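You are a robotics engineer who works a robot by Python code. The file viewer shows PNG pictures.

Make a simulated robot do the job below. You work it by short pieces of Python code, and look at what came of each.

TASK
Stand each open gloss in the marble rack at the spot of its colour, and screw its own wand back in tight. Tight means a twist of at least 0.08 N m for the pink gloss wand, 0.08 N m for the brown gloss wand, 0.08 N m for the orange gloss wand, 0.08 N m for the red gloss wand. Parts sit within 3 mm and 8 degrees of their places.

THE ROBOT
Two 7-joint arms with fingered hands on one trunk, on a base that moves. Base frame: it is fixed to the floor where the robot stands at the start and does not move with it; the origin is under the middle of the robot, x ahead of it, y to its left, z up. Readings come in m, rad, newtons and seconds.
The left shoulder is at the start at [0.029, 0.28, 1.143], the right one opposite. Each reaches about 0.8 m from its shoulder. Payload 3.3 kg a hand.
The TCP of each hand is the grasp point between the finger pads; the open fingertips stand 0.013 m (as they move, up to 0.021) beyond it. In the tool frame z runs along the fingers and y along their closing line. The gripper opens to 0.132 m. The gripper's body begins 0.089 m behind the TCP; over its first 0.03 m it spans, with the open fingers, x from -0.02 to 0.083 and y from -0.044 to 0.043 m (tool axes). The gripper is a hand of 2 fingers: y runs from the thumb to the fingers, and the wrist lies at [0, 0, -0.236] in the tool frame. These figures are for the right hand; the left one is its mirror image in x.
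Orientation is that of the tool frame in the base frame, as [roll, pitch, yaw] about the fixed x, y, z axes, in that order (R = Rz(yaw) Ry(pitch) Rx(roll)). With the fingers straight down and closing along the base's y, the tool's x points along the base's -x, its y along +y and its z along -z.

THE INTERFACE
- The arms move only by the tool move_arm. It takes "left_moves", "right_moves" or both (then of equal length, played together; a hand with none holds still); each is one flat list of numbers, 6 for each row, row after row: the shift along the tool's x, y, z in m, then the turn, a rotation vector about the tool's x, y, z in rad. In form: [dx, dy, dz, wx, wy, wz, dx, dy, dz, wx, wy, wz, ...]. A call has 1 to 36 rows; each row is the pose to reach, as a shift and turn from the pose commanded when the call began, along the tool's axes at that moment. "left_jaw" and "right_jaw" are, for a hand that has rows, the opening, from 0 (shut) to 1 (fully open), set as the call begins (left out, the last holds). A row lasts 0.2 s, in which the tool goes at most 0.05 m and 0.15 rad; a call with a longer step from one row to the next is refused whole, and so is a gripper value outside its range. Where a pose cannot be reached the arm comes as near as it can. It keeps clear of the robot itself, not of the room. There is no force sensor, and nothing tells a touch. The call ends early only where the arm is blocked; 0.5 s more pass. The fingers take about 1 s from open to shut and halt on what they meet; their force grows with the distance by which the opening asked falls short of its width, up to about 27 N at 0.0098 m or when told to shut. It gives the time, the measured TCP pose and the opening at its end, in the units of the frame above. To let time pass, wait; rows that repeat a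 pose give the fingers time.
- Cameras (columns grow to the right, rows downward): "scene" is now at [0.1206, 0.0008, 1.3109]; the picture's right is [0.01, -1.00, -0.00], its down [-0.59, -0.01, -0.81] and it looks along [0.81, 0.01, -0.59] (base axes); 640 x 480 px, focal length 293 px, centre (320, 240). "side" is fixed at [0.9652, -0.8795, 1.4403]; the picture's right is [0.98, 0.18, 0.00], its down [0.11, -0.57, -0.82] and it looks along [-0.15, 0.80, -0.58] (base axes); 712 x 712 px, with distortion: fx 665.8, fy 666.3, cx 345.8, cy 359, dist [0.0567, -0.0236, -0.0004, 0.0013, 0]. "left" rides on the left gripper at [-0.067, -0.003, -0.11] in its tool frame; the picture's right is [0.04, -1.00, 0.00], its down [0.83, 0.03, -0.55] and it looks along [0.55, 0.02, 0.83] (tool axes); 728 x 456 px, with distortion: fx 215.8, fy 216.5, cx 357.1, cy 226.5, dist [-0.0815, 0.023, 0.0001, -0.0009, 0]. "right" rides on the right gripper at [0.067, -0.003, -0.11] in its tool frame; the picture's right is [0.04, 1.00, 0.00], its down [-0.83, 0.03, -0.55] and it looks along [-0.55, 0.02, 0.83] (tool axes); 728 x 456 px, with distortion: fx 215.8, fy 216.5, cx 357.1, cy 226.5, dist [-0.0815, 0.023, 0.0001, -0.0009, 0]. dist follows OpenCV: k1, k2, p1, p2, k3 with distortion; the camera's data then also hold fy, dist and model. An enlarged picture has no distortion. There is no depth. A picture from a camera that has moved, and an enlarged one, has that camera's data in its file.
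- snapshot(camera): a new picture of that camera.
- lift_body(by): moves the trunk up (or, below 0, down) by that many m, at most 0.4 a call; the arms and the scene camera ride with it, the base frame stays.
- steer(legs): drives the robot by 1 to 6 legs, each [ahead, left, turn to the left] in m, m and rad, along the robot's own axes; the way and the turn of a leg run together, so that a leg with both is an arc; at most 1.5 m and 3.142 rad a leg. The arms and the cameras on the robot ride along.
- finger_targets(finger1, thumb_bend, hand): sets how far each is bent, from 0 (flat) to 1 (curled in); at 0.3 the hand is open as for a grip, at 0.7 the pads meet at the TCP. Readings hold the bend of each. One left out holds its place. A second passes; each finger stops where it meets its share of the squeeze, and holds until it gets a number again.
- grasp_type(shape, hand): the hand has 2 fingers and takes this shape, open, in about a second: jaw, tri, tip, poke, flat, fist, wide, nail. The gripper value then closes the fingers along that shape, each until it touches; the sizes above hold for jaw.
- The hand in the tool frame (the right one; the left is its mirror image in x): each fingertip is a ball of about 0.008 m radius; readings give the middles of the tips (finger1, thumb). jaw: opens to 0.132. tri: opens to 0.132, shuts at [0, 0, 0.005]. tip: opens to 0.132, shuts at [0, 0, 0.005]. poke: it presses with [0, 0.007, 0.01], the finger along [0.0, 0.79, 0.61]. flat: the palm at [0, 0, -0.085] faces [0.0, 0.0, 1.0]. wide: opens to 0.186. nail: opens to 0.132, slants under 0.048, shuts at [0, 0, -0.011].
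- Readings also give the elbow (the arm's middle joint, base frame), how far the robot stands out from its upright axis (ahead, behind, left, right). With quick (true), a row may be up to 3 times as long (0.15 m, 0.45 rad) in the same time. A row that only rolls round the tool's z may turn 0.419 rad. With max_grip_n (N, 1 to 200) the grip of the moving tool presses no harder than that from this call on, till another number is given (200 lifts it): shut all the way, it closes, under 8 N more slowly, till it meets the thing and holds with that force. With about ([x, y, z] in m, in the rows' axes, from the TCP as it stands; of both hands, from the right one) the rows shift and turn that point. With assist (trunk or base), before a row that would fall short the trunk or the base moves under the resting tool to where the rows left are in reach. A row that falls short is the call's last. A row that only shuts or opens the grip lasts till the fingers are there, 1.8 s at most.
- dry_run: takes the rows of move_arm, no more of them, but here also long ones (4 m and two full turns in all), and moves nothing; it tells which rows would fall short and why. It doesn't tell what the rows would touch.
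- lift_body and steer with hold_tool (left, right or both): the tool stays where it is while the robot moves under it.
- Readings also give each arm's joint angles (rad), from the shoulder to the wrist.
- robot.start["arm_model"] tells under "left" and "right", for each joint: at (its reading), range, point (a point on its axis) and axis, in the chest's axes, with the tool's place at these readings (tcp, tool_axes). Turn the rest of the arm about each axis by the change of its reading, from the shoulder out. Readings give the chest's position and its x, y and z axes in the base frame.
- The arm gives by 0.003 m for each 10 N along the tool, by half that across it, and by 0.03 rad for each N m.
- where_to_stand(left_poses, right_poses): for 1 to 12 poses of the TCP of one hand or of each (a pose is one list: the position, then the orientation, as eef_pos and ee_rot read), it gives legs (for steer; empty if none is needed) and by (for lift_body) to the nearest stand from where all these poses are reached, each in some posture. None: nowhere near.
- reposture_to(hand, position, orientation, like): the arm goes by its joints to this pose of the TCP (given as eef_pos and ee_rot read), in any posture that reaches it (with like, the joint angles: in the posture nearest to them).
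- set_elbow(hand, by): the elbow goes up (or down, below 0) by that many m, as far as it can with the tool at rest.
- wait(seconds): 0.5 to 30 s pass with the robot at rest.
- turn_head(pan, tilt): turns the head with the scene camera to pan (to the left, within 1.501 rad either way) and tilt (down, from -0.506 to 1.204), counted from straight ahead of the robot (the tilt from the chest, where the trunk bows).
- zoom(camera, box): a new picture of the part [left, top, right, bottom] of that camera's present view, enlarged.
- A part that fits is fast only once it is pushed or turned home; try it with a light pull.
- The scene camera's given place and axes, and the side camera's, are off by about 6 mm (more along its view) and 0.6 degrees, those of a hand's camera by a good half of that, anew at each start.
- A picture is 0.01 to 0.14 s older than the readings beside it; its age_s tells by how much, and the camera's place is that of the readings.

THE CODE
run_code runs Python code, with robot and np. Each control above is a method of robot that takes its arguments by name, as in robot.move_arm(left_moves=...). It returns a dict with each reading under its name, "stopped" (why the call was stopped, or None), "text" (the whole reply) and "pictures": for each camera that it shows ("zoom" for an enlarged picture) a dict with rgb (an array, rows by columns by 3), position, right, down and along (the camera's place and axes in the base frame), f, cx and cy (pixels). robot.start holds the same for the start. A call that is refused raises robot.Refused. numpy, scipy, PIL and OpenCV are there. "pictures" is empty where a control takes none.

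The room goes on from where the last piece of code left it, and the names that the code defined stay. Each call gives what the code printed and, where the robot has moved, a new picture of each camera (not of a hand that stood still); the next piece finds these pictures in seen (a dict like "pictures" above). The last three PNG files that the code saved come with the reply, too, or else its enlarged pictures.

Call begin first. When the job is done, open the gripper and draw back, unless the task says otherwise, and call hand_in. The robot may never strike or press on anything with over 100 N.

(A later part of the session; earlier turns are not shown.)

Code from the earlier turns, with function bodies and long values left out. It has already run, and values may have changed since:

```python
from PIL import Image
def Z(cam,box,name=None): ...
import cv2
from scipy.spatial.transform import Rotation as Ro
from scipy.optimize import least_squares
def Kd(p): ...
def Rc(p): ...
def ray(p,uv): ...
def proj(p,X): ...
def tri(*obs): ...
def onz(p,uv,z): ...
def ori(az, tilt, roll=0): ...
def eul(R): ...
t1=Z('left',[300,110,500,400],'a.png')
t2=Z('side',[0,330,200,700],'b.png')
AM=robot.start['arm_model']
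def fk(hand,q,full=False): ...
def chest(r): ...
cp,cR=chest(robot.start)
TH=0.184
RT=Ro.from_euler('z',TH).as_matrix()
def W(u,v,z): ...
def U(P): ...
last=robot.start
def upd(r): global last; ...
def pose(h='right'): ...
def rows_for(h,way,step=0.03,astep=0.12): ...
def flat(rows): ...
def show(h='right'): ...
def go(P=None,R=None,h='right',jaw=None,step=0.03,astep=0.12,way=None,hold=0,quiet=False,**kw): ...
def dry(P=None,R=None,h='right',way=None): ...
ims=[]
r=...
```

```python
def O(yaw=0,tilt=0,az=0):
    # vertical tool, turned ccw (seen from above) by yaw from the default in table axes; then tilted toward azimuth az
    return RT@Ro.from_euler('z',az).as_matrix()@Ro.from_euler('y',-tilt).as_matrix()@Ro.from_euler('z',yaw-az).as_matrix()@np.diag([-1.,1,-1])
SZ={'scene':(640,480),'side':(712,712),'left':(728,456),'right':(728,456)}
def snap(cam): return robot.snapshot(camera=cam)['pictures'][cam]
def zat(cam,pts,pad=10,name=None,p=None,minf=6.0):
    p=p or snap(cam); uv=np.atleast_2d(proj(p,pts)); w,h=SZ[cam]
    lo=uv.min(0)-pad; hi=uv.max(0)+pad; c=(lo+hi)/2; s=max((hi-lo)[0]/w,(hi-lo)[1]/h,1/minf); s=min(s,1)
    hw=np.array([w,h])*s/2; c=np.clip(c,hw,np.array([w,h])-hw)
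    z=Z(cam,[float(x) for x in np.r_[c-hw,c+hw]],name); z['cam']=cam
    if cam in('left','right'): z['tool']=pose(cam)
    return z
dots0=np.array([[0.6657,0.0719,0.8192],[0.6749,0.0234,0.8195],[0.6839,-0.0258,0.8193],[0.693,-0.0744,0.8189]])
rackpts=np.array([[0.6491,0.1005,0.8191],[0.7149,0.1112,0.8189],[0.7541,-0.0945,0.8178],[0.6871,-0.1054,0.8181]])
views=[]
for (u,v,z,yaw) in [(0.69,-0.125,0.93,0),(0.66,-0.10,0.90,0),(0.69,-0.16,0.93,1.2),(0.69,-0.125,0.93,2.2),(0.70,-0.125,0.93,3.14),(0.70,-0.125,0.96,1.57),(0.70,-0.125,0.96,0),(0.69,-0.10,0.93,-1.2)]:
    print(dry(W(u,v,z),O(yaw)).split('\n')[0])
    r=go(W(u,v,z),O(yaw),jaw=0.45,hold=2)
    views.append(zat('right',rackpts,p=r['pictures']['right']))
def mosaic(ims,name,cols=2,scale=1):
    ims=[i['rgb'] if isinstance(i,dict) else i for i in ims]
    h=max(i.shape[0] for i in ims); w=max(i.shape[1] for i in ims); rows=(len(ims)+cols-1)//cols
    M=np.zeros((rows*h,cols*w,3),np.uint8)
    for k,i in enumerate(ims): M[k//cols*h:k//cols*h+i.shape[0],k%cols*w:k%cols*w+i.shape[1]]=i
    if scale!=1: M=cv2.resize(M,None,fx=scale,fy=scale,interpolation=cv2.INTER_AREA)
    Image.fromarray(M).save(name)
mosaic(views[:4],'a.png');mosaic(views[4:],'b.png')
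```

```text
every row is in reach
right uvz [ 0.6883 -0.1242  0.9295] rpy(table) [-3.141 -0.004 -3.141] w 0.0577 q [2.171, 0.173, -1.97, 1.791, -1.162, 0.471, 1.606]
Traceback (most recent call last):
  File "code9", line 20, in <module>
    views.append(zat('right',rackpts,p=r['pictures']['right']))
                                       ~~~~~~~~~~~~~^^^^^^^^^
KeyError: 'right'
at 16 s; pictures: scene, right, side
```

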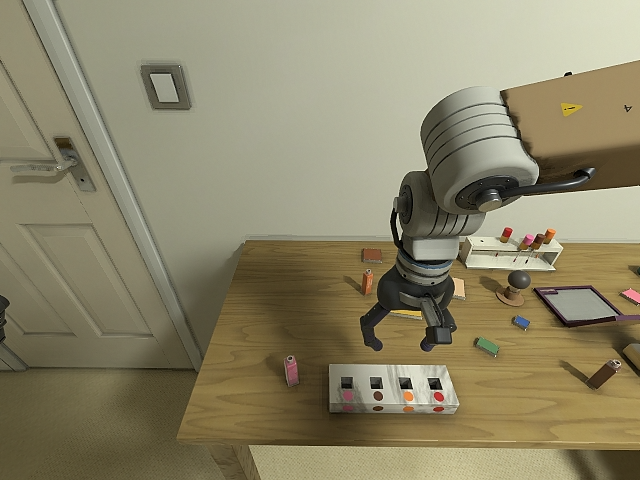

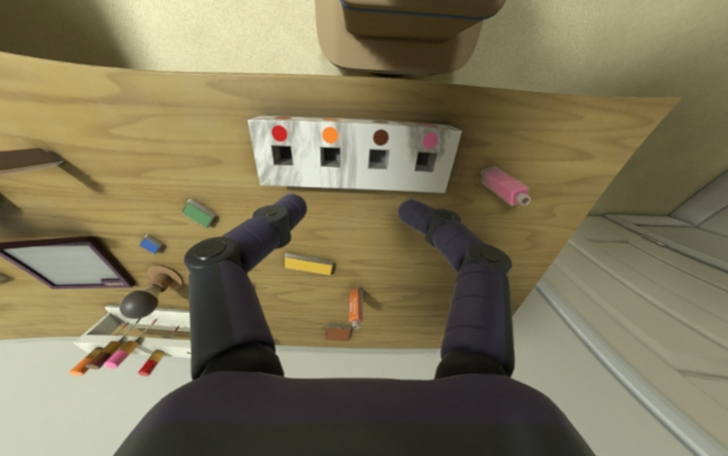

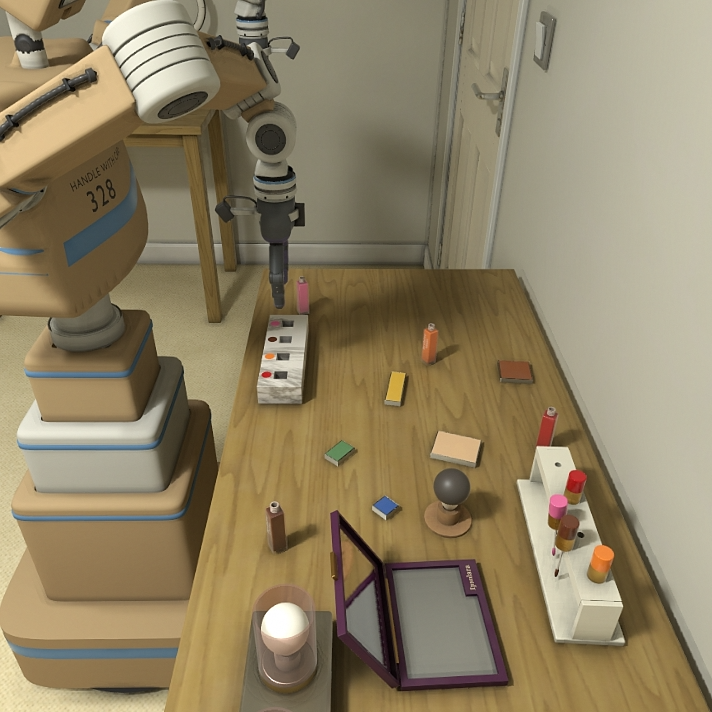

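```python
def mosaic(ims,name,cols=2,scale=1):
    ims=[i['rgb'] if isinstance(i,dict) else i for i in ims]
    h=max(i.shape[0] for i in ims); w=max(i.shape[1] for i in ims); rows=(len(ims)+cols-1)//cols
    M=np.zeros((rows*h,cols*w,3),np.uint8)
    for k,i in enumerate(ims): M[k//cols*h:k//cols*h+i.shape[0],k%cols*w:k%cols*w+i.shape[1]]=i
    if scale!=1: M=cv2.resize(M,None,fx=scale,fy=scale,interpolation=cv2.INTER_AREA)
    Image.fromarray(M).save(name)
r=robot.snapshot(camera='right'); print(r['text']); print(r.keys())
views=[]
for (u,v,z,yaw) in [(0.69,-0.125,0.93,0),(0.66,-0.10,0.90,0),(0.69,-0.16,0.93,1.2),(0.69,-0.125,0.93,2.2),(0.70,-0.125,0.93,3.14),(0.70,-0.125,0.96,1.57),(0.70,-0.125,0.96,0),(0.69,-0.10,0.93,-1.2)]:
    d=dry(W(u,v,z),O(yaw)).split('\n')[0]
    if 'every row' not in d: print(d); continue
    r=go(W(u,v,z),O(yaw),jaw=0.45,hold=2)
    upd(robot.wait(seconds=0.5)); show()
    views.append(zat('right',rackpts))
mosaic(views[:4],'a.png');mosaic(views[4:],'b.png')
```

```text
taken
dict_keys(['stopped', 'text', 'taken', 'pictures'])
right uvz [ 0.6888 -0.1267  0.9312] rpy(table) [-3.14   0.008 -3.141] w 0.0587 q [2.175, 0.176, -1.967, 1.798, -1.166, 0.464, 1.607]
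right uvz [ 0.6888 -0.1267  0.9312] rpy(table) [-3.14   0.008 -3.141] w 0.0587 q [2.175, 0.176, -1.967, 1.796, -1.166, 0.466, 1.607]
right uvz [ 0.6614 -0.0998  0.8997] rpy(table) [ 3.138 -0.003 -3.14 ] w 0.0587 q [2.105, 0.11, -1.95, 1.871, -1.119, 0.374, 1.754]
right uvz [ 0.6615 -0.0998  0.8997] rpy(table) [ 3.14  -0.005 -3.14 ] w 0.0587 q [2.103, 0.11, -1.95, 1.871, -1.119, 0.374, 1.752]
right uvz [ 0.6898 -0.1604  0.9288] rpy(table) [-3.134 -0.003 -1.94 ] w 0.0587 q [2.288, 0.232, -2.149, 1.895, -0.991, 0.49, 0.419]
right uvz [ 0.6898 -0.1604  0.9288] rpy(table) [-3.133 -0.004 -1.944] w 0.0587 q [2.288, 0.23, -2.149, 1.895, -0.991, 0.49, 0.421]
right uvz [ 0.6904 -0.1266  0.9315] rpy(table) [ 3.136  0.007 -0.943] w 0.0587 q [2.337, 0.096, -2.217, 1.822, -0.852, 0.574, -0.499]
right uvz [ 0.6903 -0.1263  0.9315] rpy(table) [ 3.136  0.007 -0.945] w 0.0587 q [2.337, 0.098, -2.217, 1.822, -0.852, 0.572, -0.497]
right uvz [ 0.6976 -0.1231  0.9294] rpy(table) [-3.14  -0.002 -0.003] w 0.0587 q [2.347, 0.065, -2.267, 1.789, -0.799, 0.585, -1.442]
right uvz [ 0.6975 -0.1231  0.9293] rpy(table) [-3.14  -0.002 -0.005] w 0.0587 q [2.347, 0.065, -2.267, 1.789, -0.801, 0.585, -1.44]
right uvz [ 0.7011 -0.1253  0.9596] rpy(table) [-3.141 -0.003 -1.562] w 0.0587 q [2.271, 0.141, -2.035, 1.716, -1.121, 0.59, -0.021]
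right uvz [ 0.701  -0.1253  0.9595] rpy(table) [-3.141 -0.003 -1.56 ] w 0.0587 q [2.271, 0.141, -2.035, 1.716, -1.121, 0.59, -0.024]
right uvz [ 0.7005 -0.1258  0.9608] rpy(table) [3.139  0.007  3.1362] w 0.0587 q [2.211, 0.171, -1.939, 1.714, -1.227, 0.539, 1.536]
right uvz [ 0.7006 -0.1256  0.9609] rpy(table) [3.138  0.006  3.1382] w 0.0587 q [2.211, 0.171, -1.939, 1.712, -1.227, 0.539, 1.534]
right uvz [ 0.6886 -0.0996  0.9288] rpy(table) [-3.139 -0.007  1.937] w 0.0587 q [2.1, 0.11, -1.878, 1.7, -1.251, 0.452, 2.794]
right uvz [ 0.6885 -0.0995  0.9289] rpy(table) [-3.136 -0.006  1.94 ] w 0.0587 q [2.101, 0.112, -1.878, 1.7, -1.251, 0.452, 2.791]
at 39 s; pictures: scene, right, side, a.png, b.png
```

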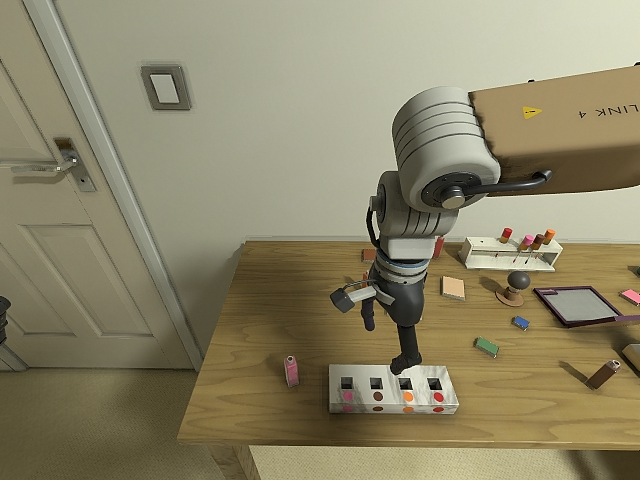

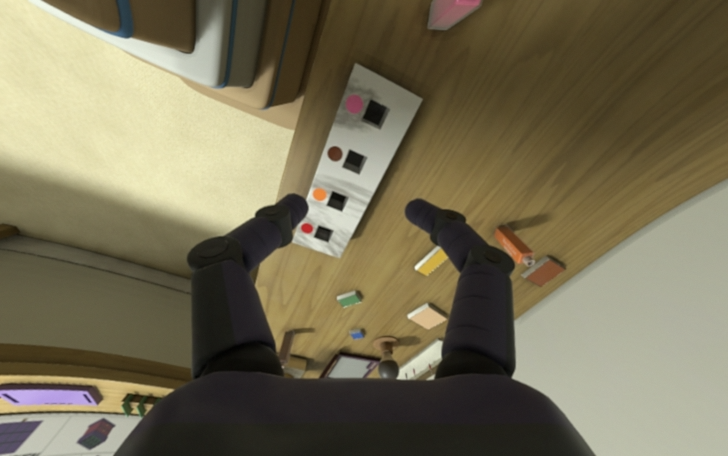

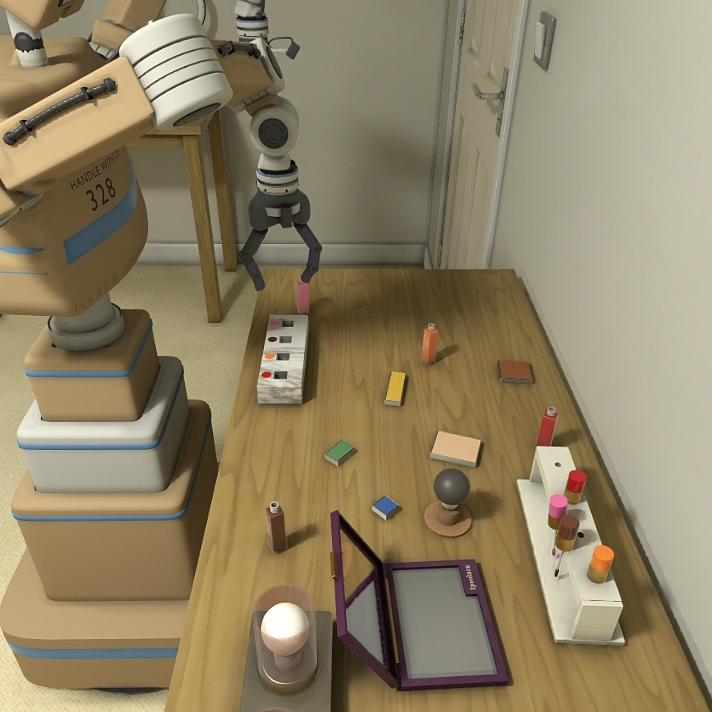

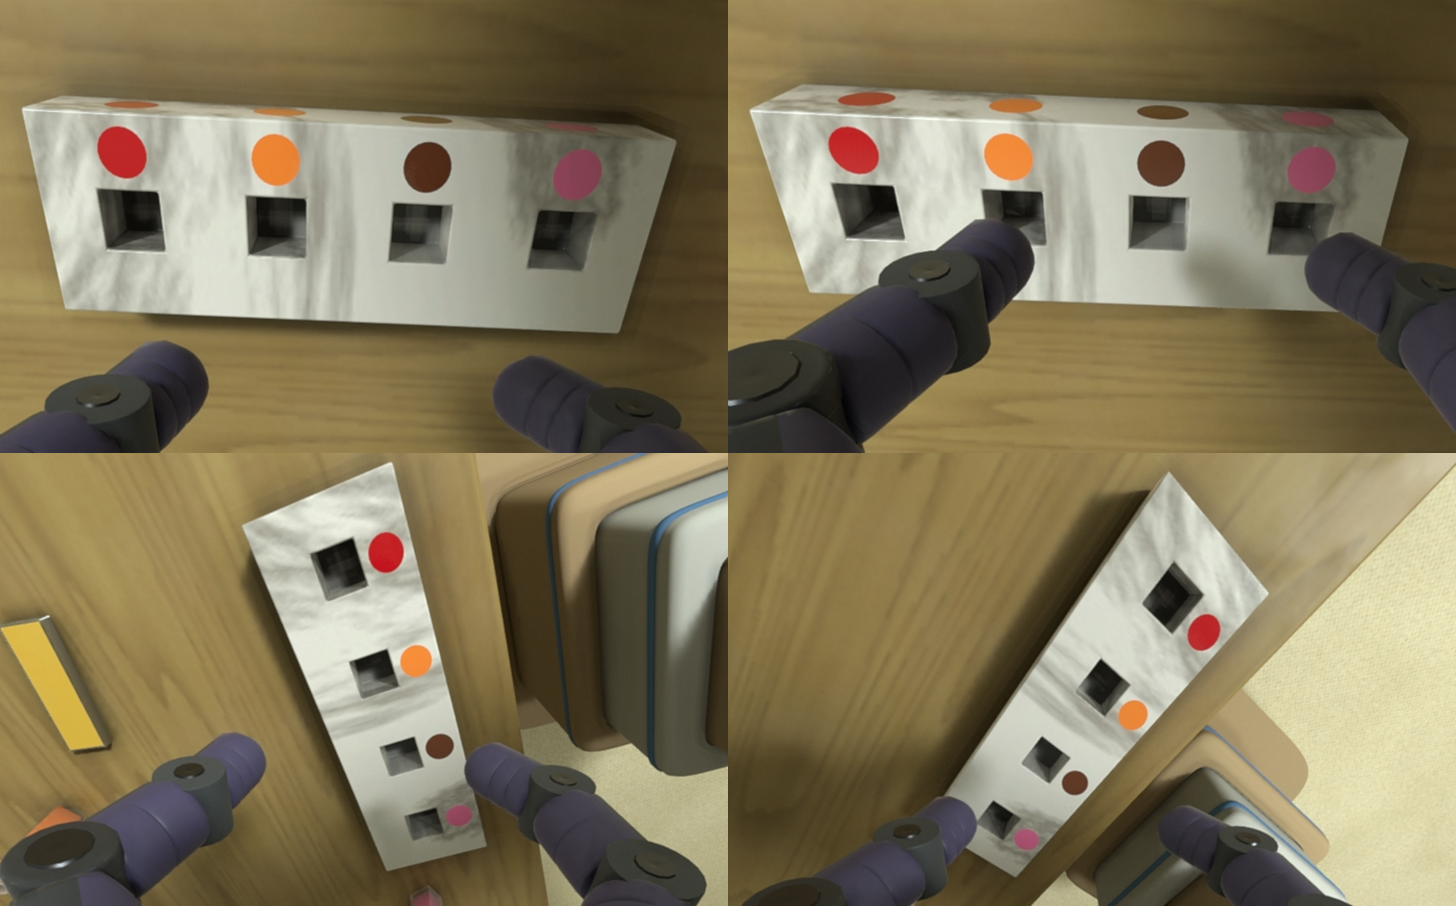

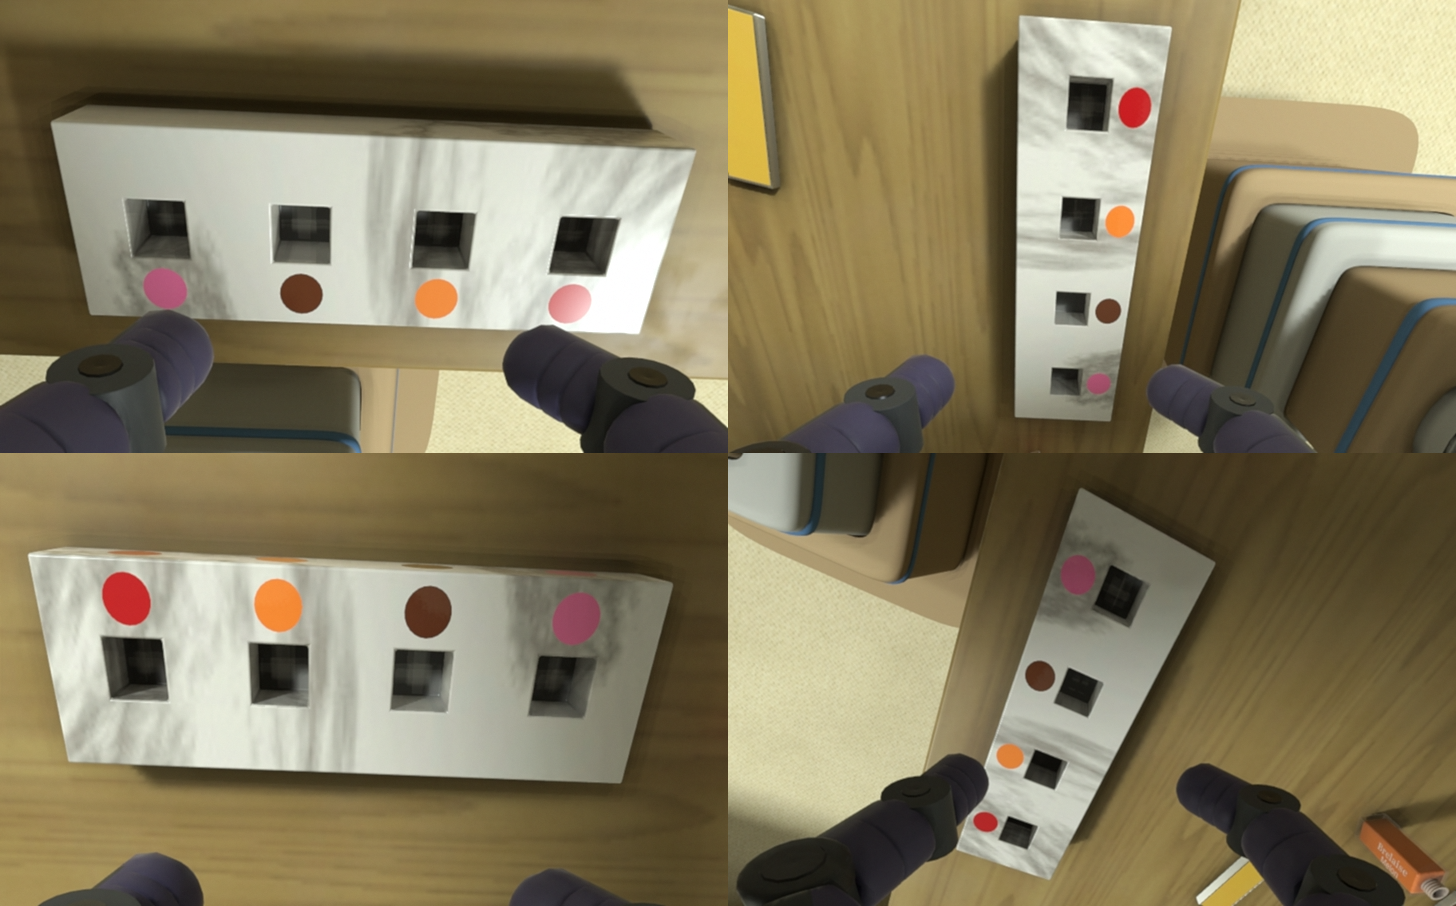

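```python
from scipy import ndimage as ndi
def blob(p,uv,rad,tol=None):
    im=p['rgb'].astype(np.float32); s=im.sum(2,keepdims=True)+1; ch=im/s
    sat=(im[...,0]-im[...,1])/(im[...,0]+5)
    x,y=uv; yy,xx=np.mgrid[:im.shape[0],:im.shape[1]]
    near=(xx-x)**2+(yy-y)**2<rad**2
    dif=im[...,0]-im[...,1]
    m=(sat>0.14)&(dif>14)
    lab,n=ndi.label(m); best=None
    for k in np.unique(lab[near&m]):
        mk=lab==k; a=mk.sum()
        if a<100 or a>8000: continue
        c=np.array([xx[mk].mean(),yy[mk].mean()]); d=np.linalg.norm(c-uv)
        ev=np.linalg.eigvalsh(np.cov(xx[mk],yy[mk])); fill=a/(4*np.pi*np.sqrt(ev.prod()))
        if fill>0.97 and ev[0]/ev[1]>0.2 and (best is None or d<best[0]): best=(d,mk)
    if best is None: return None
    mk=best[1]; med=np.median(dif[mk]); m2=ndi.binary_dilation(mk,iterations=2)&(dif>med/2)
    m2=ndi.binary_fill_holes(m2)
    return np.array([xx[m2].mean(),yy[m2].mean()]),m2
obs=[]
for i,p in enumerate(views):
    for j in range(4):
        uv=proj(p,dots0[j]); b=blob(p,uv,45)
        if b is not None: obs.append((i,j,b[0])); print(i,j,uv,b[0],b[1].sum())
for p in views:
    P,R=p['tool']; print(R.T@(p['position']-P),Ro.from_matrix(R.T@Rc(p)).as_rotvec(),p['f'],p['cx'],p['cy'])
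```

```text
0 0 [585.0624 185.4267] [576.8915 174.2327] 1917
0 1 [437.0511 179.5852] [427.0061 166.8832] 1798
0 2 [285.5022 172.2195] [275.2828 159.5069] 1959
0 3 [134.5831 165.4211] [121.4774 151.983 ] 1944
1 0 [591.0437 187.4714] [582.8767 169.5182] 1735
1 1 [442.5816 182.3219] [432.6327 163.071 ] 1647
1 2 [290.2587 175.5189] [280.1497 156.5947] 1784
1 3 [138.3089 169.1066] [125.2275 149.8986] 1785
2 0 [457.551 373.769] [458.5116 362.2302] 430
2 1 [437.8906 307.3132] [439.2134 293.1107] 506
2 2 [413.8786 223.7735] [415.5947 207.5682] 792
2 3 [383.5407 119.9104] [385.5655  99.1283] 1107
3 0 [295.7632 393.8567] [298.0098 386.0467] 407
3 1 [342.7089 338.6115] [346.4161 329.4295] 447
3 2 [400.1571 271.5039] [404.4555 261.6964] 685
3 3 [468.8714 190.4312] [475.3733 178.9144] 900
4 0 [154.5776 293.2827] [164.7923 288.0521] 1382
4 1 [290.032  297.6536] [301.0056 293.2037] 1247
4 2 [426.3445 302.3181] [435.7154 298.2044] 1321
4 3 [559.6916 306.1388] [568.9339 303.1055] 1270
5 0 [369.6807 393.1018] [370.2211 383.1825] 389
5 1 [378.398  322.7229] [379.6885 310.732 ] 459
5 2 [389.8033 234.3759] [391.4036 221.2427] 721
5 3 [403.5587 124.0008] [406.3553 107.2559] 1016
6 0 [582.9144 181.6498] [575.7217 165.3591] 1944
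6 1 [436.6111 176.5255] [427.5583 158.7138] 1845
6 2 [286.8808 169.9645] [277.8124 152.008 ] 1994
6 3 [137.8111 164.0234] [125.8382 145.2258] 1984
7 0 [355.3673 123.3374] [349.4697 121.5117] 1071
7 1 [317.8158 224.5271] [311.6732 222.5587] 664
7 2 [287.1324 305.5034] [281.6869 302.8843] 527
7 3 [262.8721 370.4421] [257.172  368.5079] 378
[ 0.065  -0.0033 -0.1114] [-0.4638 -0.4464  1.4824] 636.8 352.0 439.7
[ 0.0681 -0.0038 -0.1101] [-0.4665 -0.4476  1.4817] 605.8 442.8 312.5
[ 0.0693 -0.0016 -0.1115] [-0.4673 -0.4496  1.4835] 444.2 366.1 348.5
[ 0.0664 -0.003  -0.1111] [-0.4663 -0.4472  1.4834] 405.4 340.4 406.4
[ 0.0678 -0.0013 -0.1111] [-0.4669 -0.4459  1.483 ] 649.5 359.3 410.8
[ 0.0681 -0.0041 -0.1109] [-0.4677 -0.4489  1.4825] 430.3 323.6 421.6
[ 0.0675 -0.0029 -0.1104] [-0.4647 -0.4491  1.4827] 684.3 357.4 506.2
[ 0.0654 -0.0024 -0.112 ] [-0.4655 -0.4451  1.4852] 420.0 355.4 365.8
at 39 s; pictures: none, as the robot has not moved
```

```python
def corr(p,c):
    q=dict(p); R=Rc(p); q['position']=np.array(p['position'])+R@c[:3]; R2=R@Ro.from_rotvec(c[3:6]).as_matrix()
    q['right'],q['down'],q['along']=R2.T; return q
def res(x,vs):
    D=x[6:].reshape(4,3); out=[]
    for i,j,uv in obs:
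        q=corr(vs[i],x[:6]); o,v=ray(q,uv); d=D[j]-o; out+=list((d-v*(d@v))*1000)
    return np.r_[out,x[:3]/0.003*0.1,x[3:6]/0.006*0.1]
s=least_squares(res,np.r_[np.zeros(6),dots0.ravel()],args=(views,))
print(s.x[:6],[U(d) for d in s.x[6:].reshape(4,3)]); print(np.sqrt(np.mean(s.fun[:-6]**2))); print(s.fun[:-6].reshape(8,4,3).mean(1))
tc=np.mean([p['tool'][1].T@(p['position']-p['tool'][0]) for p in views],0); Rtc=Ro.from_matrix([p['tool'][1].T@Rc(p) for p in views]).mean().as_matrix()
print(tc,Rtc.T)
v2=[]
for p in views:
    q=dict(p);P,R=p['tool'];q['position']=P+R@tc;q['right'],q['down'],q['along']=(R@Rtc).T;v2.append(q)
s2=least_squares(res,np.r_[np.zeros(6),dots0.ravel()],args=(v2,))
print(s2.x[:6],[U(d) for d in s2.x[6:].reshape(4,3)]); print(np.sqrt(np.mean(s2.fun[:-6]**2))); print(s2.fun[:-6].reshape(8,4,3).mean(1))
```

```text
[-0.0008 -0.0079  0.0128 -0.0047  0.005  -0.0022] [array([ 0.6656, -0.0529,  0.798 ]), array([ 0.6656, -0.1037,  0.798 ]), array([ 0.6657, -0.1545,  0.798 ]), array([ 0.6656, -0.2053,  0.7982])]
0.4602852496727131
[[-1.0236 -0.463  -0.2468]
 [ 0.4216  0.1429  0.1419]
 [ 0.6091  0.2523  0.0275]
 [-0.5781 -0.602   0.0674]
 [ 0.3006  0.7039 -0.1835]
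 [-0.7471  0.0965  0.2032]
 [ 0.7086 -0.4885  0.0996]
 [ 0.309   0.358  -0.1094]]
[ 0.0672 -0.0028 -0.1111] [[ 0.04    0.9992 -0.0002]
 [-0.8323  0.0332 -0.5533]
 [-0.5528  0.0223  0.833 ]]
[-0.0017 -0.0079  0.009  -0.0185  0.0138 -0.0161] [array([ 0.6645, -0.0532,  0.8055]), array([ 0.6654, -0.1034,  0.805 ]), array([ 0.6662, -0.1537,  0.8049]), array([ 0.6671, -0.2039,  0.8052])]
0.4839741117349341
[[ 0.4219 -0.1377  0.0892]
 [-0.3327 -0.8403 -0.1017]
 [-0.4272  0.1812  0.0897]
 [-1.1242  0.5707  0.417 ]
 [ 1.0227  0.0606 -0.4152]
 [ 0.3132  0.2967  0.0296]
 [-0.5136 -0.3625 -0.0444]
 [ 0.6397  0.2313 -0.0642]]
at 39 s; pictures: none, as the robot has not moved
```

```python
CMD={h:pose(h) for h in ('left','right')}
def rows_for(h,way,step=0.03,astep=0.12):
    P0,R0=CMD[h]; rows=[]; Pa,Ra=P0,R0
    for P,R in way:
        P=Pa if P is None else np.array(P,float); R=Ra if R is None else R
        rv=Ro.from_matrix(Ra.T@R).as_rotvec()
        n=max(1,int(np.ceil(max(np.linalg.norm(P-Pa)/step,np.linalg.norm(rv)/astep)-1e-6)))
        for i in range(1,n+1):
            s=i/n; Pi=Pa+(P-Pa)*s; Ri=Ra@Ro.from_rotvec(rv*s).as_matrix()
            rows.append(list(R0.T@(Pi-P0))+list(Ro.from_matrix(R0.T@Ri).as_rotvec()))
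        Pa,Ra=P,R
    return rows
def err(h='right'):
    P,R=pose(h); Pc,Rcm=CMD[h]
    return RT.T@(P-Pc)*1000,RT.T@Ro.from_matrix(R@Rcm.T).as_rotvec()*1000
def show(h='right'):
    P,R=CMD[h]; e=err(h)
    print(h,'cmd',U(P),'err mm',e[0].round(1),'mrad',e[1].round(0),'w',last[h+'_gripper_width'],'q',last[h+'_joint angles'])
def go(P=None,R=None,h='right',jaw=None,step=0.03,astep=0.12,way=None,hold=0,quiet=False,check=True,**kw):
    rows=rows_for(h,way or [(P,R)],step,astep); rows+= [rows[-1]]*hold
    assert len(rows)<=36,len(rows)
    a={h+'_moves':flat(rows)}
    if check:
        d=robot.dry_run(**a)['text']
        if 'every row is in reach' not in d: raise RuntimeError(d)
    if jaw is not None: a[h+'_jaw']=float(jaw)
    r=upd(robot.move_arm(**a,**kw))
    P0,R0=CMD[h]; CMD[h]=(P0+R0@np.array(rows[-1][:3]),R0@Ro.from_rotvec(rows[-1][3:]).as_matrix())
    if not quiet: show(h)
    if r.get('stopped'): print(r['text']); raise RuntimeError('stopped')
    return r
def zat(cam,pts,pad=10,name=None,p=None,minf=6.0):
    p=p or snap(cam); uv=np.atleast_2d(proj(p,pts)); w,h=SZ[cam]
    lo=uv.min(0)-pad; hi=uv.max(0)+pad; c=(lo+hi)/2; s=max((hi-lo)[0]/w,(hi-lo)[1]/h,1/minf); s=min(s,1)
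    hw=np.array([w,h])*s/2; c=np.clip(c,hw,np.array([w,h])-hw)
    z=Z(cam,[float(x) for x in np.r_[c-hw,c+hw]],name); z['cam']=cam
    if cam in('left','right'): z['tool']=pose(cam); z['cmd']=CMD[cam]
    return z
dots0=s2.x[6:].reshape(4,3).copy(); dots0[:,2]=0.812; rackpts[:,2]=0.812
views2=[]
for (u,v,z,yaw,tilt,az) in [(0.69,-0.125,0.93,0,0,0),(0.72,-0.125,0.93,0,0.45,0),(0.66,-0.125,0.93,0,0.3,np.pi),(0.69,-0.06,0.93,0,0.5,np.pi/2),(0.69,-0.19,0.93,0,0.4,-np.pi/2),(0.69,-0.125,1.02,0,0,0),(0.69,-0.125,0.93,1.57,0,0),(0.69,-0.125,0.93,3.14,0,0),(0.66,-0.125,0.93,3.14,0.5,0),(0.69,-0.125,0.93,1.57,0.4,0),(0.69,-0.125,0.90,0,0,0)]:
    try: go(W(u,v,z),O(yaw,tilt,az),hold=2)
    except RuntimeError as e: print(e); continue
    views2.append(zat('right',rackpts))
mosaic(views2,'a.png',3,0.6)
```

```text
right cmd [ 0.69  -0.125  0.93 ] err mm [1.3 0.  1.2] mrad [-1. -9. -0.] w 0.0587 q [2.232, 0.15, -2.053, 1.801, -1.065, 0.501, 1.635]
right cmd [ 0.72  -0.125  0.93 ] err mm [ 0.9 -0.5  1. ] mrad [-1. -7. -4.] w 0.0587 q [2.29, 0.112, -2.053, 2.133, -1.07, -0.045, 1.958]
right cmd [ 0.66  -0.125  0.93 ] err mm [-0.2  0.6  0.6] mrad [-2. -4.  0.] w 0.0587 q [2.164, 0.087, -2.101, 1.58, -1.129, 0.836, 1.454]
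right cmd [ 0.69 -0.06  0.93] err mm [1.3 0.2 0. ] mrad [-2. -5.  2.] w 0.059 q [2.012, 0.456, -1.909, 1.927, -0.777, 0.295, 1.599]
right cmd [ 0.69 -0.19  0.93] err mm [ 0.7 -1.4  2.4] mrad [-2. -4. -2.] w 0.059 q [2.262, -0.093, -2.197, 1.695, -1.288, 0.597, 1.538]
right cmd [ 0.69  -0.125  1.02 ] err mm [0.9 0.9 2.3] mrad [-3. -5. -1.] w 0.059 q [2.396, 0.147, -1.969, 1.674, -1.225, 0.737, 1.503]
right cmd [ 0.69  -0.125  0.93 ] err mm [-0.  -0.5  1.9] mrad [-6. -8.  2.] w 0.059 q [2.349, 0.08, -2.234, 1.827, -0.833, 0.562, 0.145]
right cmd [ 0.69  -0.125  0.93 ] err mm [ 2.1 -0.6  0.9] mrad [-7. -4.  3.] w 0.059 q [2.344, 0.08, -2.232, 1.824, -0.836, 0.565, -1.431]
right cmd [ 0.66  -0.125  0.93 ] err mm [2.  0.2 1.3] mrad [ 3. -4.  1.] w 0.059 q [2.482, -0.044, -2.094, 2.403, -0.937, -0.119, -0.829]
right cmd [ 0.69  -0.125  0.93 ] err mm [2.3 0.8 2.3] mrad [-3. -4. -4.] w 0.059 q [2.384, 0.07, -2.107, 2.211, -0.956, 0.012, 0.478]
right cmd [ 0.69  -0.125  0.9  ] err mm [1.9 0.1 1.9] mrad [-3.  0. -2.] w 0.059 q [2.145, 0.141, -2.061, 1.794, -1.063, 0.424, 1.634]
at 65 s; pictures: scene, right, side, a.png
```

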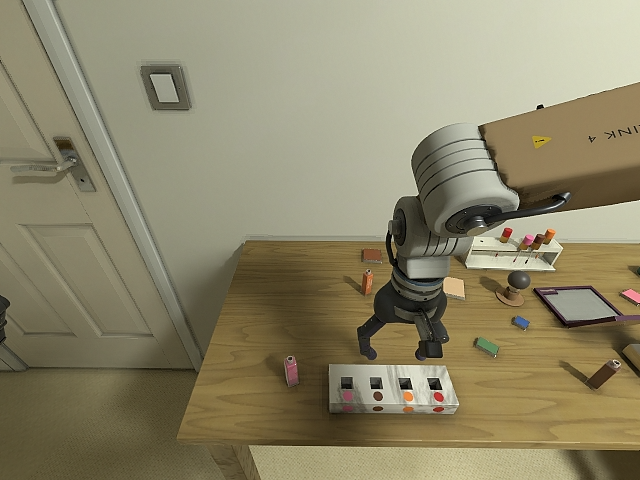

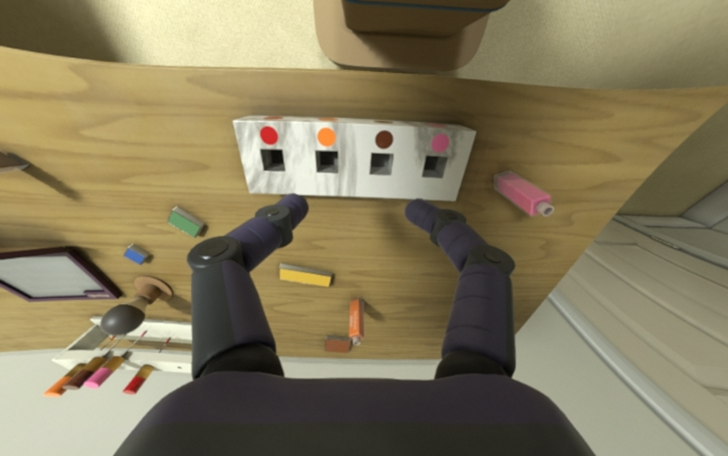

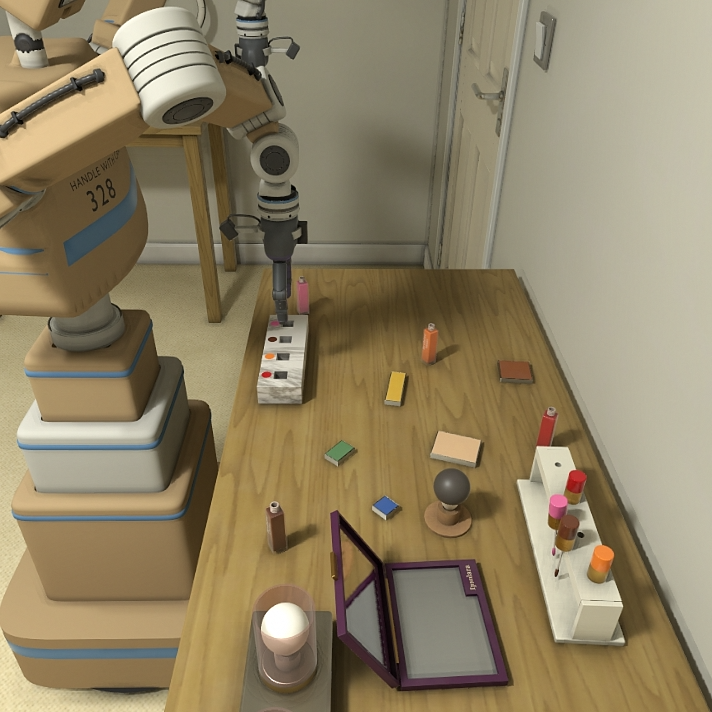

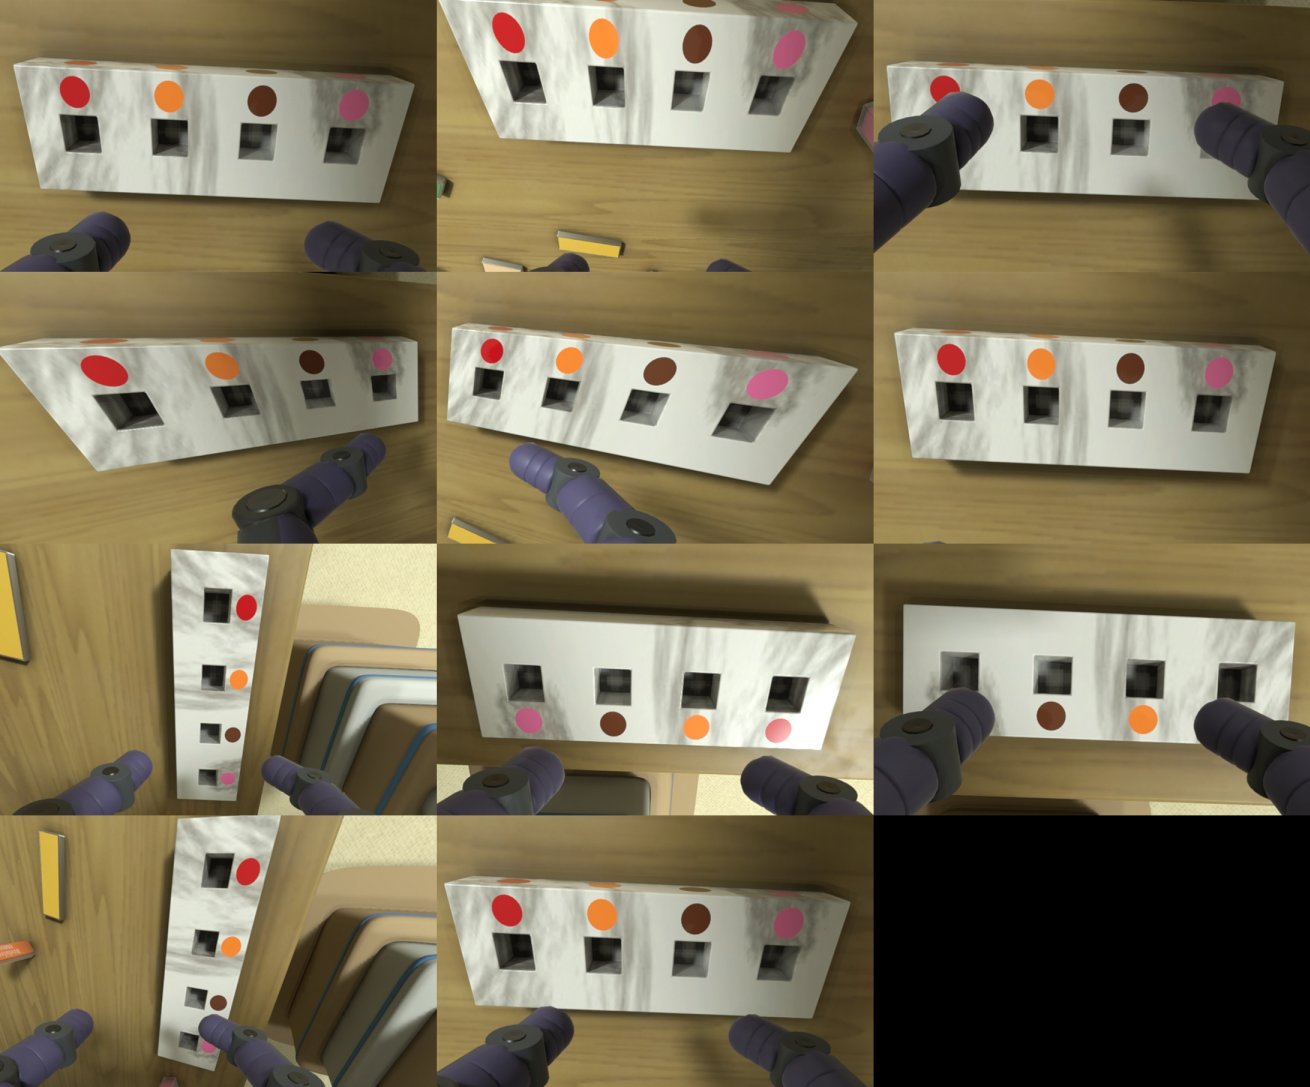

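```python
def pj(p,Xc): return np.c_[p['f']*Xc[:,0]/Xc[:,2]+p['cx'],p['f']*Xc[:,1]/Xc[:,2]+p['cy']]
def seg(a,b,n,m=0.12):
    a=np.array(a,float);b=np.array(b,float);t=np.linspace(m,1-m,n)[:,None]; return a+(b-a)*t,np.tile((b-a)/np.linalg.norm(b-a),(n,1))
def circ(c,r,n,a0=0,a1=2*np.pi):
    t=np.linspace(a0,a1,n,endpoint=False); return np.array(c)+r*np.c_[np.cos(t),np.sin(t),0*t],np.c_[-np.sin(t),np.cos(t),0*t]
def rackmodel(sh):
    L,Wd,s,du,dr,pu=sh; parts=[]
    c=[(-Wd/2+pu,-L/2,0),(Wd/2+pu,-L/2,0),(Wd/2+pu,L/2,0),(-Wd/2+pu,L/2,0)]
    parts+=[seg(c[0],c[1],10),seg(c[1],c[2],24,0.04),seg(c[2],c[3],10)]
    for v in (0.075,0.025,-0.025,-0.075):
        c=[(-s/2,v-s/2,0),(s/2,v-s/2,0),(s/2,v+s/2,0),(-s/2,v+s/2,0)]
        parts+=[seg(c[k],c[(k+1)%4],5,0.2) for k in range(4)]
        parts.append(circ((du,v,0),dr,16))
    return np.vstack([a for a,b in parts]),np.vstack([b for a,b in parts])
def edges(p,uv,nrm,rng,thr=6,sig=1.0):
    im=cv2.GaussianBlur(p['rgb'].astype(np.float32),(0,0),sig); t=np.arange(-rng,rng+0.01,0.25)
    X=(uv[:,None,0]+nrm[:,None,0]*t).astype(np.float32); Y=(uv[:,None,1]+nrm[:,None,1]*t).astype(np.float32)
    pr=cv2.remap(im,X,Y,cv2.INTER_CUBIC,borderMode=cv2.BORDER_REPLICATE)
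    g=np.linalg.norm(pr[:,4:]-pr[:,:-4],axis=2); tt=t[2:-2]
    k=g.argmax(1); gm=g.max(1); d=np.zeros(len(uv))
    for i in range(len(uv)):
        a=max(0,k[i]-4);b=min(len(tt),k[i]+5);w=np.clip(g[i,a:b]-0.7*gm[i],0,None)+1e-9;d[i]=(w*tt[a:b]).sum()/w.sum()
    ok=(gm>thr)&(k>0)&(k<len(tt)-1)&(uv[:,0]>2)&(uv[:,1]>2)&(uv[:,0]<im.shape[1]-3)&(uv[:,1]<im.shape[0]-3)
    return uv+nrm*d[:,None],ok
def T6(x): return Ro.from_rotvec(x[3:6]).as_matrix(),np.array(x[:3])
def normals(p,Xc,Tc):
    uv=pj(p,Xc); d=pj(p,Xc+1e-5*Tc)-uv; d/=np.linalg.norm(d,axis=1)[:,None]; return uv,np.c_[-d[:,1],d[:,0]]
def fitrack(p,x,sh,rngs=(14,7,4,3)):
    # x: rack pose in the camera frame
    X,T=rackmodel(sh)
    for rng in rngs:
        R,t=T6(x); uv,n=normals(p,X@R.T+t,T@R.T); e,ok=edges(p,uv,n,rng,12)
        def f(x):
            R,t=T6(x); return ((pj(p,X@R.T+t)-e)*n).sum(1)[ok]
        s=least_squares(f,x,loss='cauchy',f_scale=max(0.4,rng/8),x_scale=[1e-3]*3+[1e-2]*3); x=s.x
    return x,(e,n,ok),np.median(np.abs(s.fun))
def inCam(p,Pw,Rw): R=Rc(p); return np.r_[R.T@(Pw-p['position']),Ro.from_matrix(R.T@Rw).as_rotvec()]
sh=np.array([0.21,0.068,0.0195,-0.0205,0.0075,0.0])
RK=W(0.686,-0.1285,0.810)
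allv=views+views2; xs=[];ed=[]
for p in allv:
    q=corr(p,np.array([0,-0.002,0.002,0,0,0]))
    x,e,m=fitrack(p,inCam(q,RK,RT),sh,(20,14,9,6,4)); xs.append(x);ed.append(e)
for it in range(3):
    def f(y):
        X,T=rackmodel(y[:6]); out=[]
        for k,p in enumerate(allv):
            R,t=T6(y[6+6*k:12+6*k]); e,n,ok=ed[k]; out.append(((pj(p,X@R.T+t)-e)*n).sum(1)[ok])
        return np.concatenate(out)
    s=least_squares(f,np.r_[sh,np.ravel(xs)],loss='cauchy',f_scale=0.5,x_scale='jac',max_nfev=30); sh=s.x[:6]; xs=list(s.x[6:].reshape(-1,6))
    o=[fitrack(p,x,sh,(4,3)) for p,x in zip(allv,xs)]; xs=[a[0] for a in o]; ed=[a[1] for a in o]
    print(sh*1000,np.round([a[2] for a in o],2))
def draw(p,uv,col=(0,255,0),im=None,r=1):
    im=p['rgb'].copy() if im is None else im
    for a in np.atleast_2d(uv):
        if np.all(np.abs(a)<5000): cv2.circle(im,(int(round(a[0]*16)),int(round(a[1]*16))),int(r*16),col,-1,cv2.LINE_AA,4)
    return im
X,T=rackmodel(sh)
mosaic([draw(p,pj(p,X@T6(x)[0].T+x[:3]),r=1.5) for p,x in zip(allv,xs)],'a.png',4,0.55)
```

```text
[209.5426  68.2346  20.4266 -21.8402   7.8037  -0.2659] [0.15 0.17 0.16 0.14 0.24 0.19 0.16 0.16 0.14 0.17 0.14 0.18 0.18 0.13 0.17 0.23 0.16 0.15 0.17]
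[ 209.8055 -170.6462   20.4405  -21.8695    7.8385  119.1983] [0.14 0.18 0.17 0.19 0.23 0.19 0.15 0.15 0.15 0.18 0.12 0.15 0.18 0.15 0.19 0.22 0.15 0.18 0.17]
[ 209.3371  309.5132   20.4559  -21.8894    7.8407 -120.8153] [0.13 0.17 0.16 0.17 0.28 0.18 0.15 0.16 0.14 0.18 0.11 0.14 0.18 0.14 0.17 0.27 0.15 0.14 0.16]
at 65 s; pictures: a.png
```

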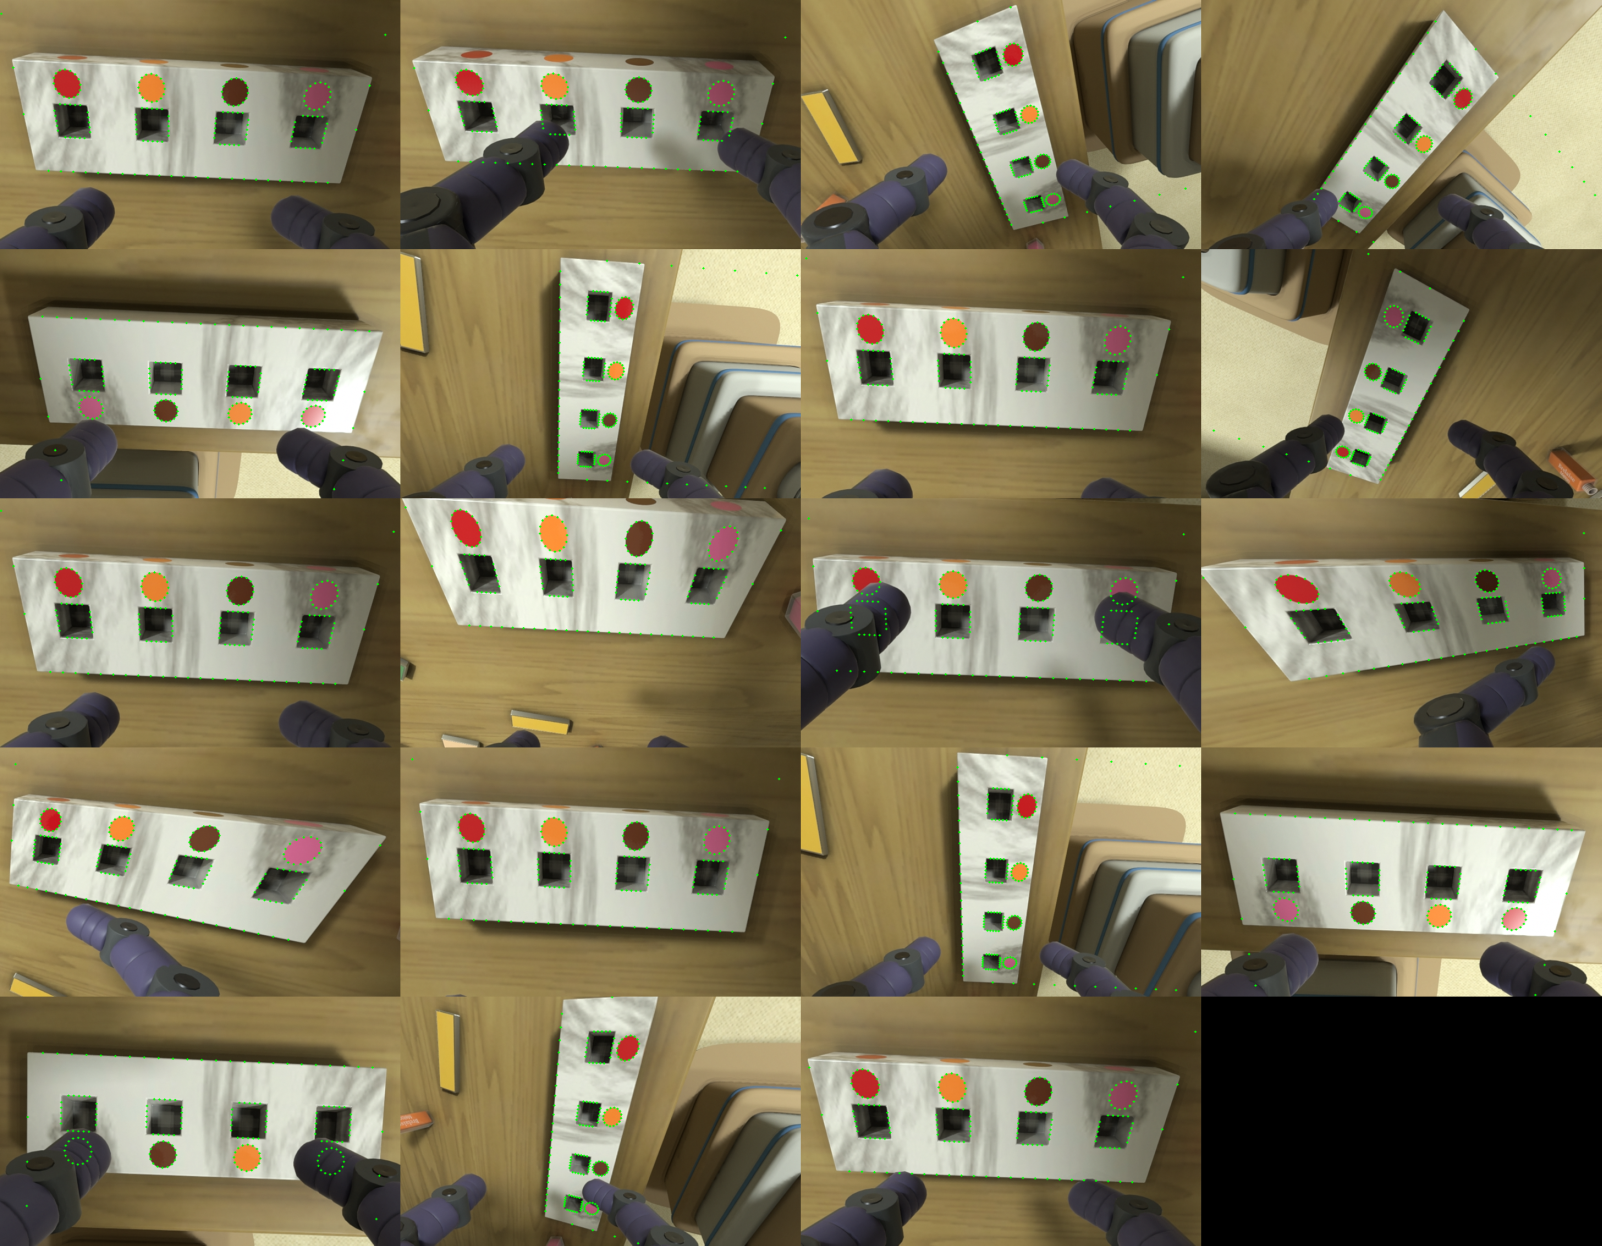

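```python
sh=np.array([0.2096,0.0678,0.02044,-0.02187,0.00784,0.0])
o=[fitrack(p,x,sh,(4,3)) for p,x in zip(allv,xs)]; xs=[a[0] for a in o]
def H(P,R): M=np.eye(4);M[:3,:3]=R;M[:3,3]=P;return M
def H6(x): return H(x[:3],Ro.from_rotvec(x[3:6]).as_matrix())
def L6(M): return np.r_[M[:3,3],Ro.from_matrix(M[:3,:3]).as_rotvec()]
inv=np.linalg.inv
TCn=H(np.array([0.067,-0.003,-0.111]),Rtc)
def src(p,k):
    if k=='pic': return H(p['position'],Rc(p))@inv(TCn)
    if k=='tool': return H(*p['tool'])
    if k=='cmd': return H(*p['cmd'])
def he(y,k,idx,raw=False):
    TC=TCn@H6(y[:6]); WR=H(RK,RT)@H6(y[6:12]); out=[]
    for i in idx:
        x=xs[i].copy(); x[:3]*=1+y[12]
        Tm=WR@inv(H6(x))@inv(TC); Ts=src(allv[i],k)
        if k=='cmd': Ts=H(Ts[:3,3]+y[13:16],Ro.from_rotvec(y[16:19]).as_matrix()@Ts[:3,:3])
        e=np.r_[RT.T@(Tm[:3,3]-Ts[:3,3])*1000,RT.T@Ro.from_matrix(Tm[:3,:3]@Ts[:3,:3].T).as_rotvec()*1000]
        out.append(e)
    out=np.array(out)
    if raw: return out
    return np.r_[(out/[1,1,1,4,4,4]).ravel(),y[12]*100,y[13:16]*1e4,y[16:19]*1e4]
for k,idx in [('pic',range(19)),('tool',range(19)),('cmd',range(8,19))]:
    s=least_squares(he,np.zeros(19),args=(k,idx),x_scale=1e-3); e=he(s.x,k,idx,True)
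    print(k,'TC',(TCn@H6(s.x[:6]))[:3,3],s.x[3:6],'rack',U(RK)+s.x[6:9],s.x[9:12],'scale',s.x[12]); print(e.std(0))
    if k=='cmd': print(e.round(1))
```

```text
pic TC [ 0.0644 -0.0037 -0.1117] [-0.0028  0.0031  0.0013] rack [ 0.6884 -0.1285  0.8181] [ 0.0017  0.0066 -0.0042] scale -0.005821986860406931
[0.8237 0.6653 0.6631 1.5336 2.2068 1.6084]
tool TC [ 0.0648 -0.0032 -0.1117] [-0.0024  0.0029  0.0011] rack [ 0.6878 -0.1282  0.8174] [ 0.0013  0.0065 -0.0047] scale -0.0016981311675911656
[0.8561 0.5512 0.6118 1.4445 2.3686 1.0502]
cmd TC [ 0.0647 -0.0033 -0.1101] [-0.0014  0.002   0.003 ] rack [ 0.6862 -0.1278  0.8148] [ 0.0039  0.011  -0.0059] scale -0.0030669309315057474
[0.4844 0.2484 0.2853 2.6488 2.3574 2.4784]
[[ 0.2 -0.2  0.2  0.9 -5.2  0.1]
 [-0.7 -0.2  0.1  0.6  0.1 -2.8]
 [-0.6  0.1  0.   1.7  1.3 -1. ]
 [ 0.7 -0.   0.2 -0.5 -2.1  3. ]
 [-0.5  0.1  0.2  2.7  0.4 -2.1]
 [-0.4  0.1  0.3 -2.5 -0.5 -0. ]
 [ 0.2  0.5  0.1 -3.1  0.2  2.5]
 [ 0.2 -0.2 -0.8 -4.   4.2  4.6]
 [-0.  -0.4 -0.   5.6 -1.2  2.2]
 [ 0.3  0.2 -0.2  0.1  1.3 -2.4]
 [ 0.7  0.1 -0.2 -1.4  2.6 -2.8]]
at 65 s; pictures: none, as the robot has not moved
```

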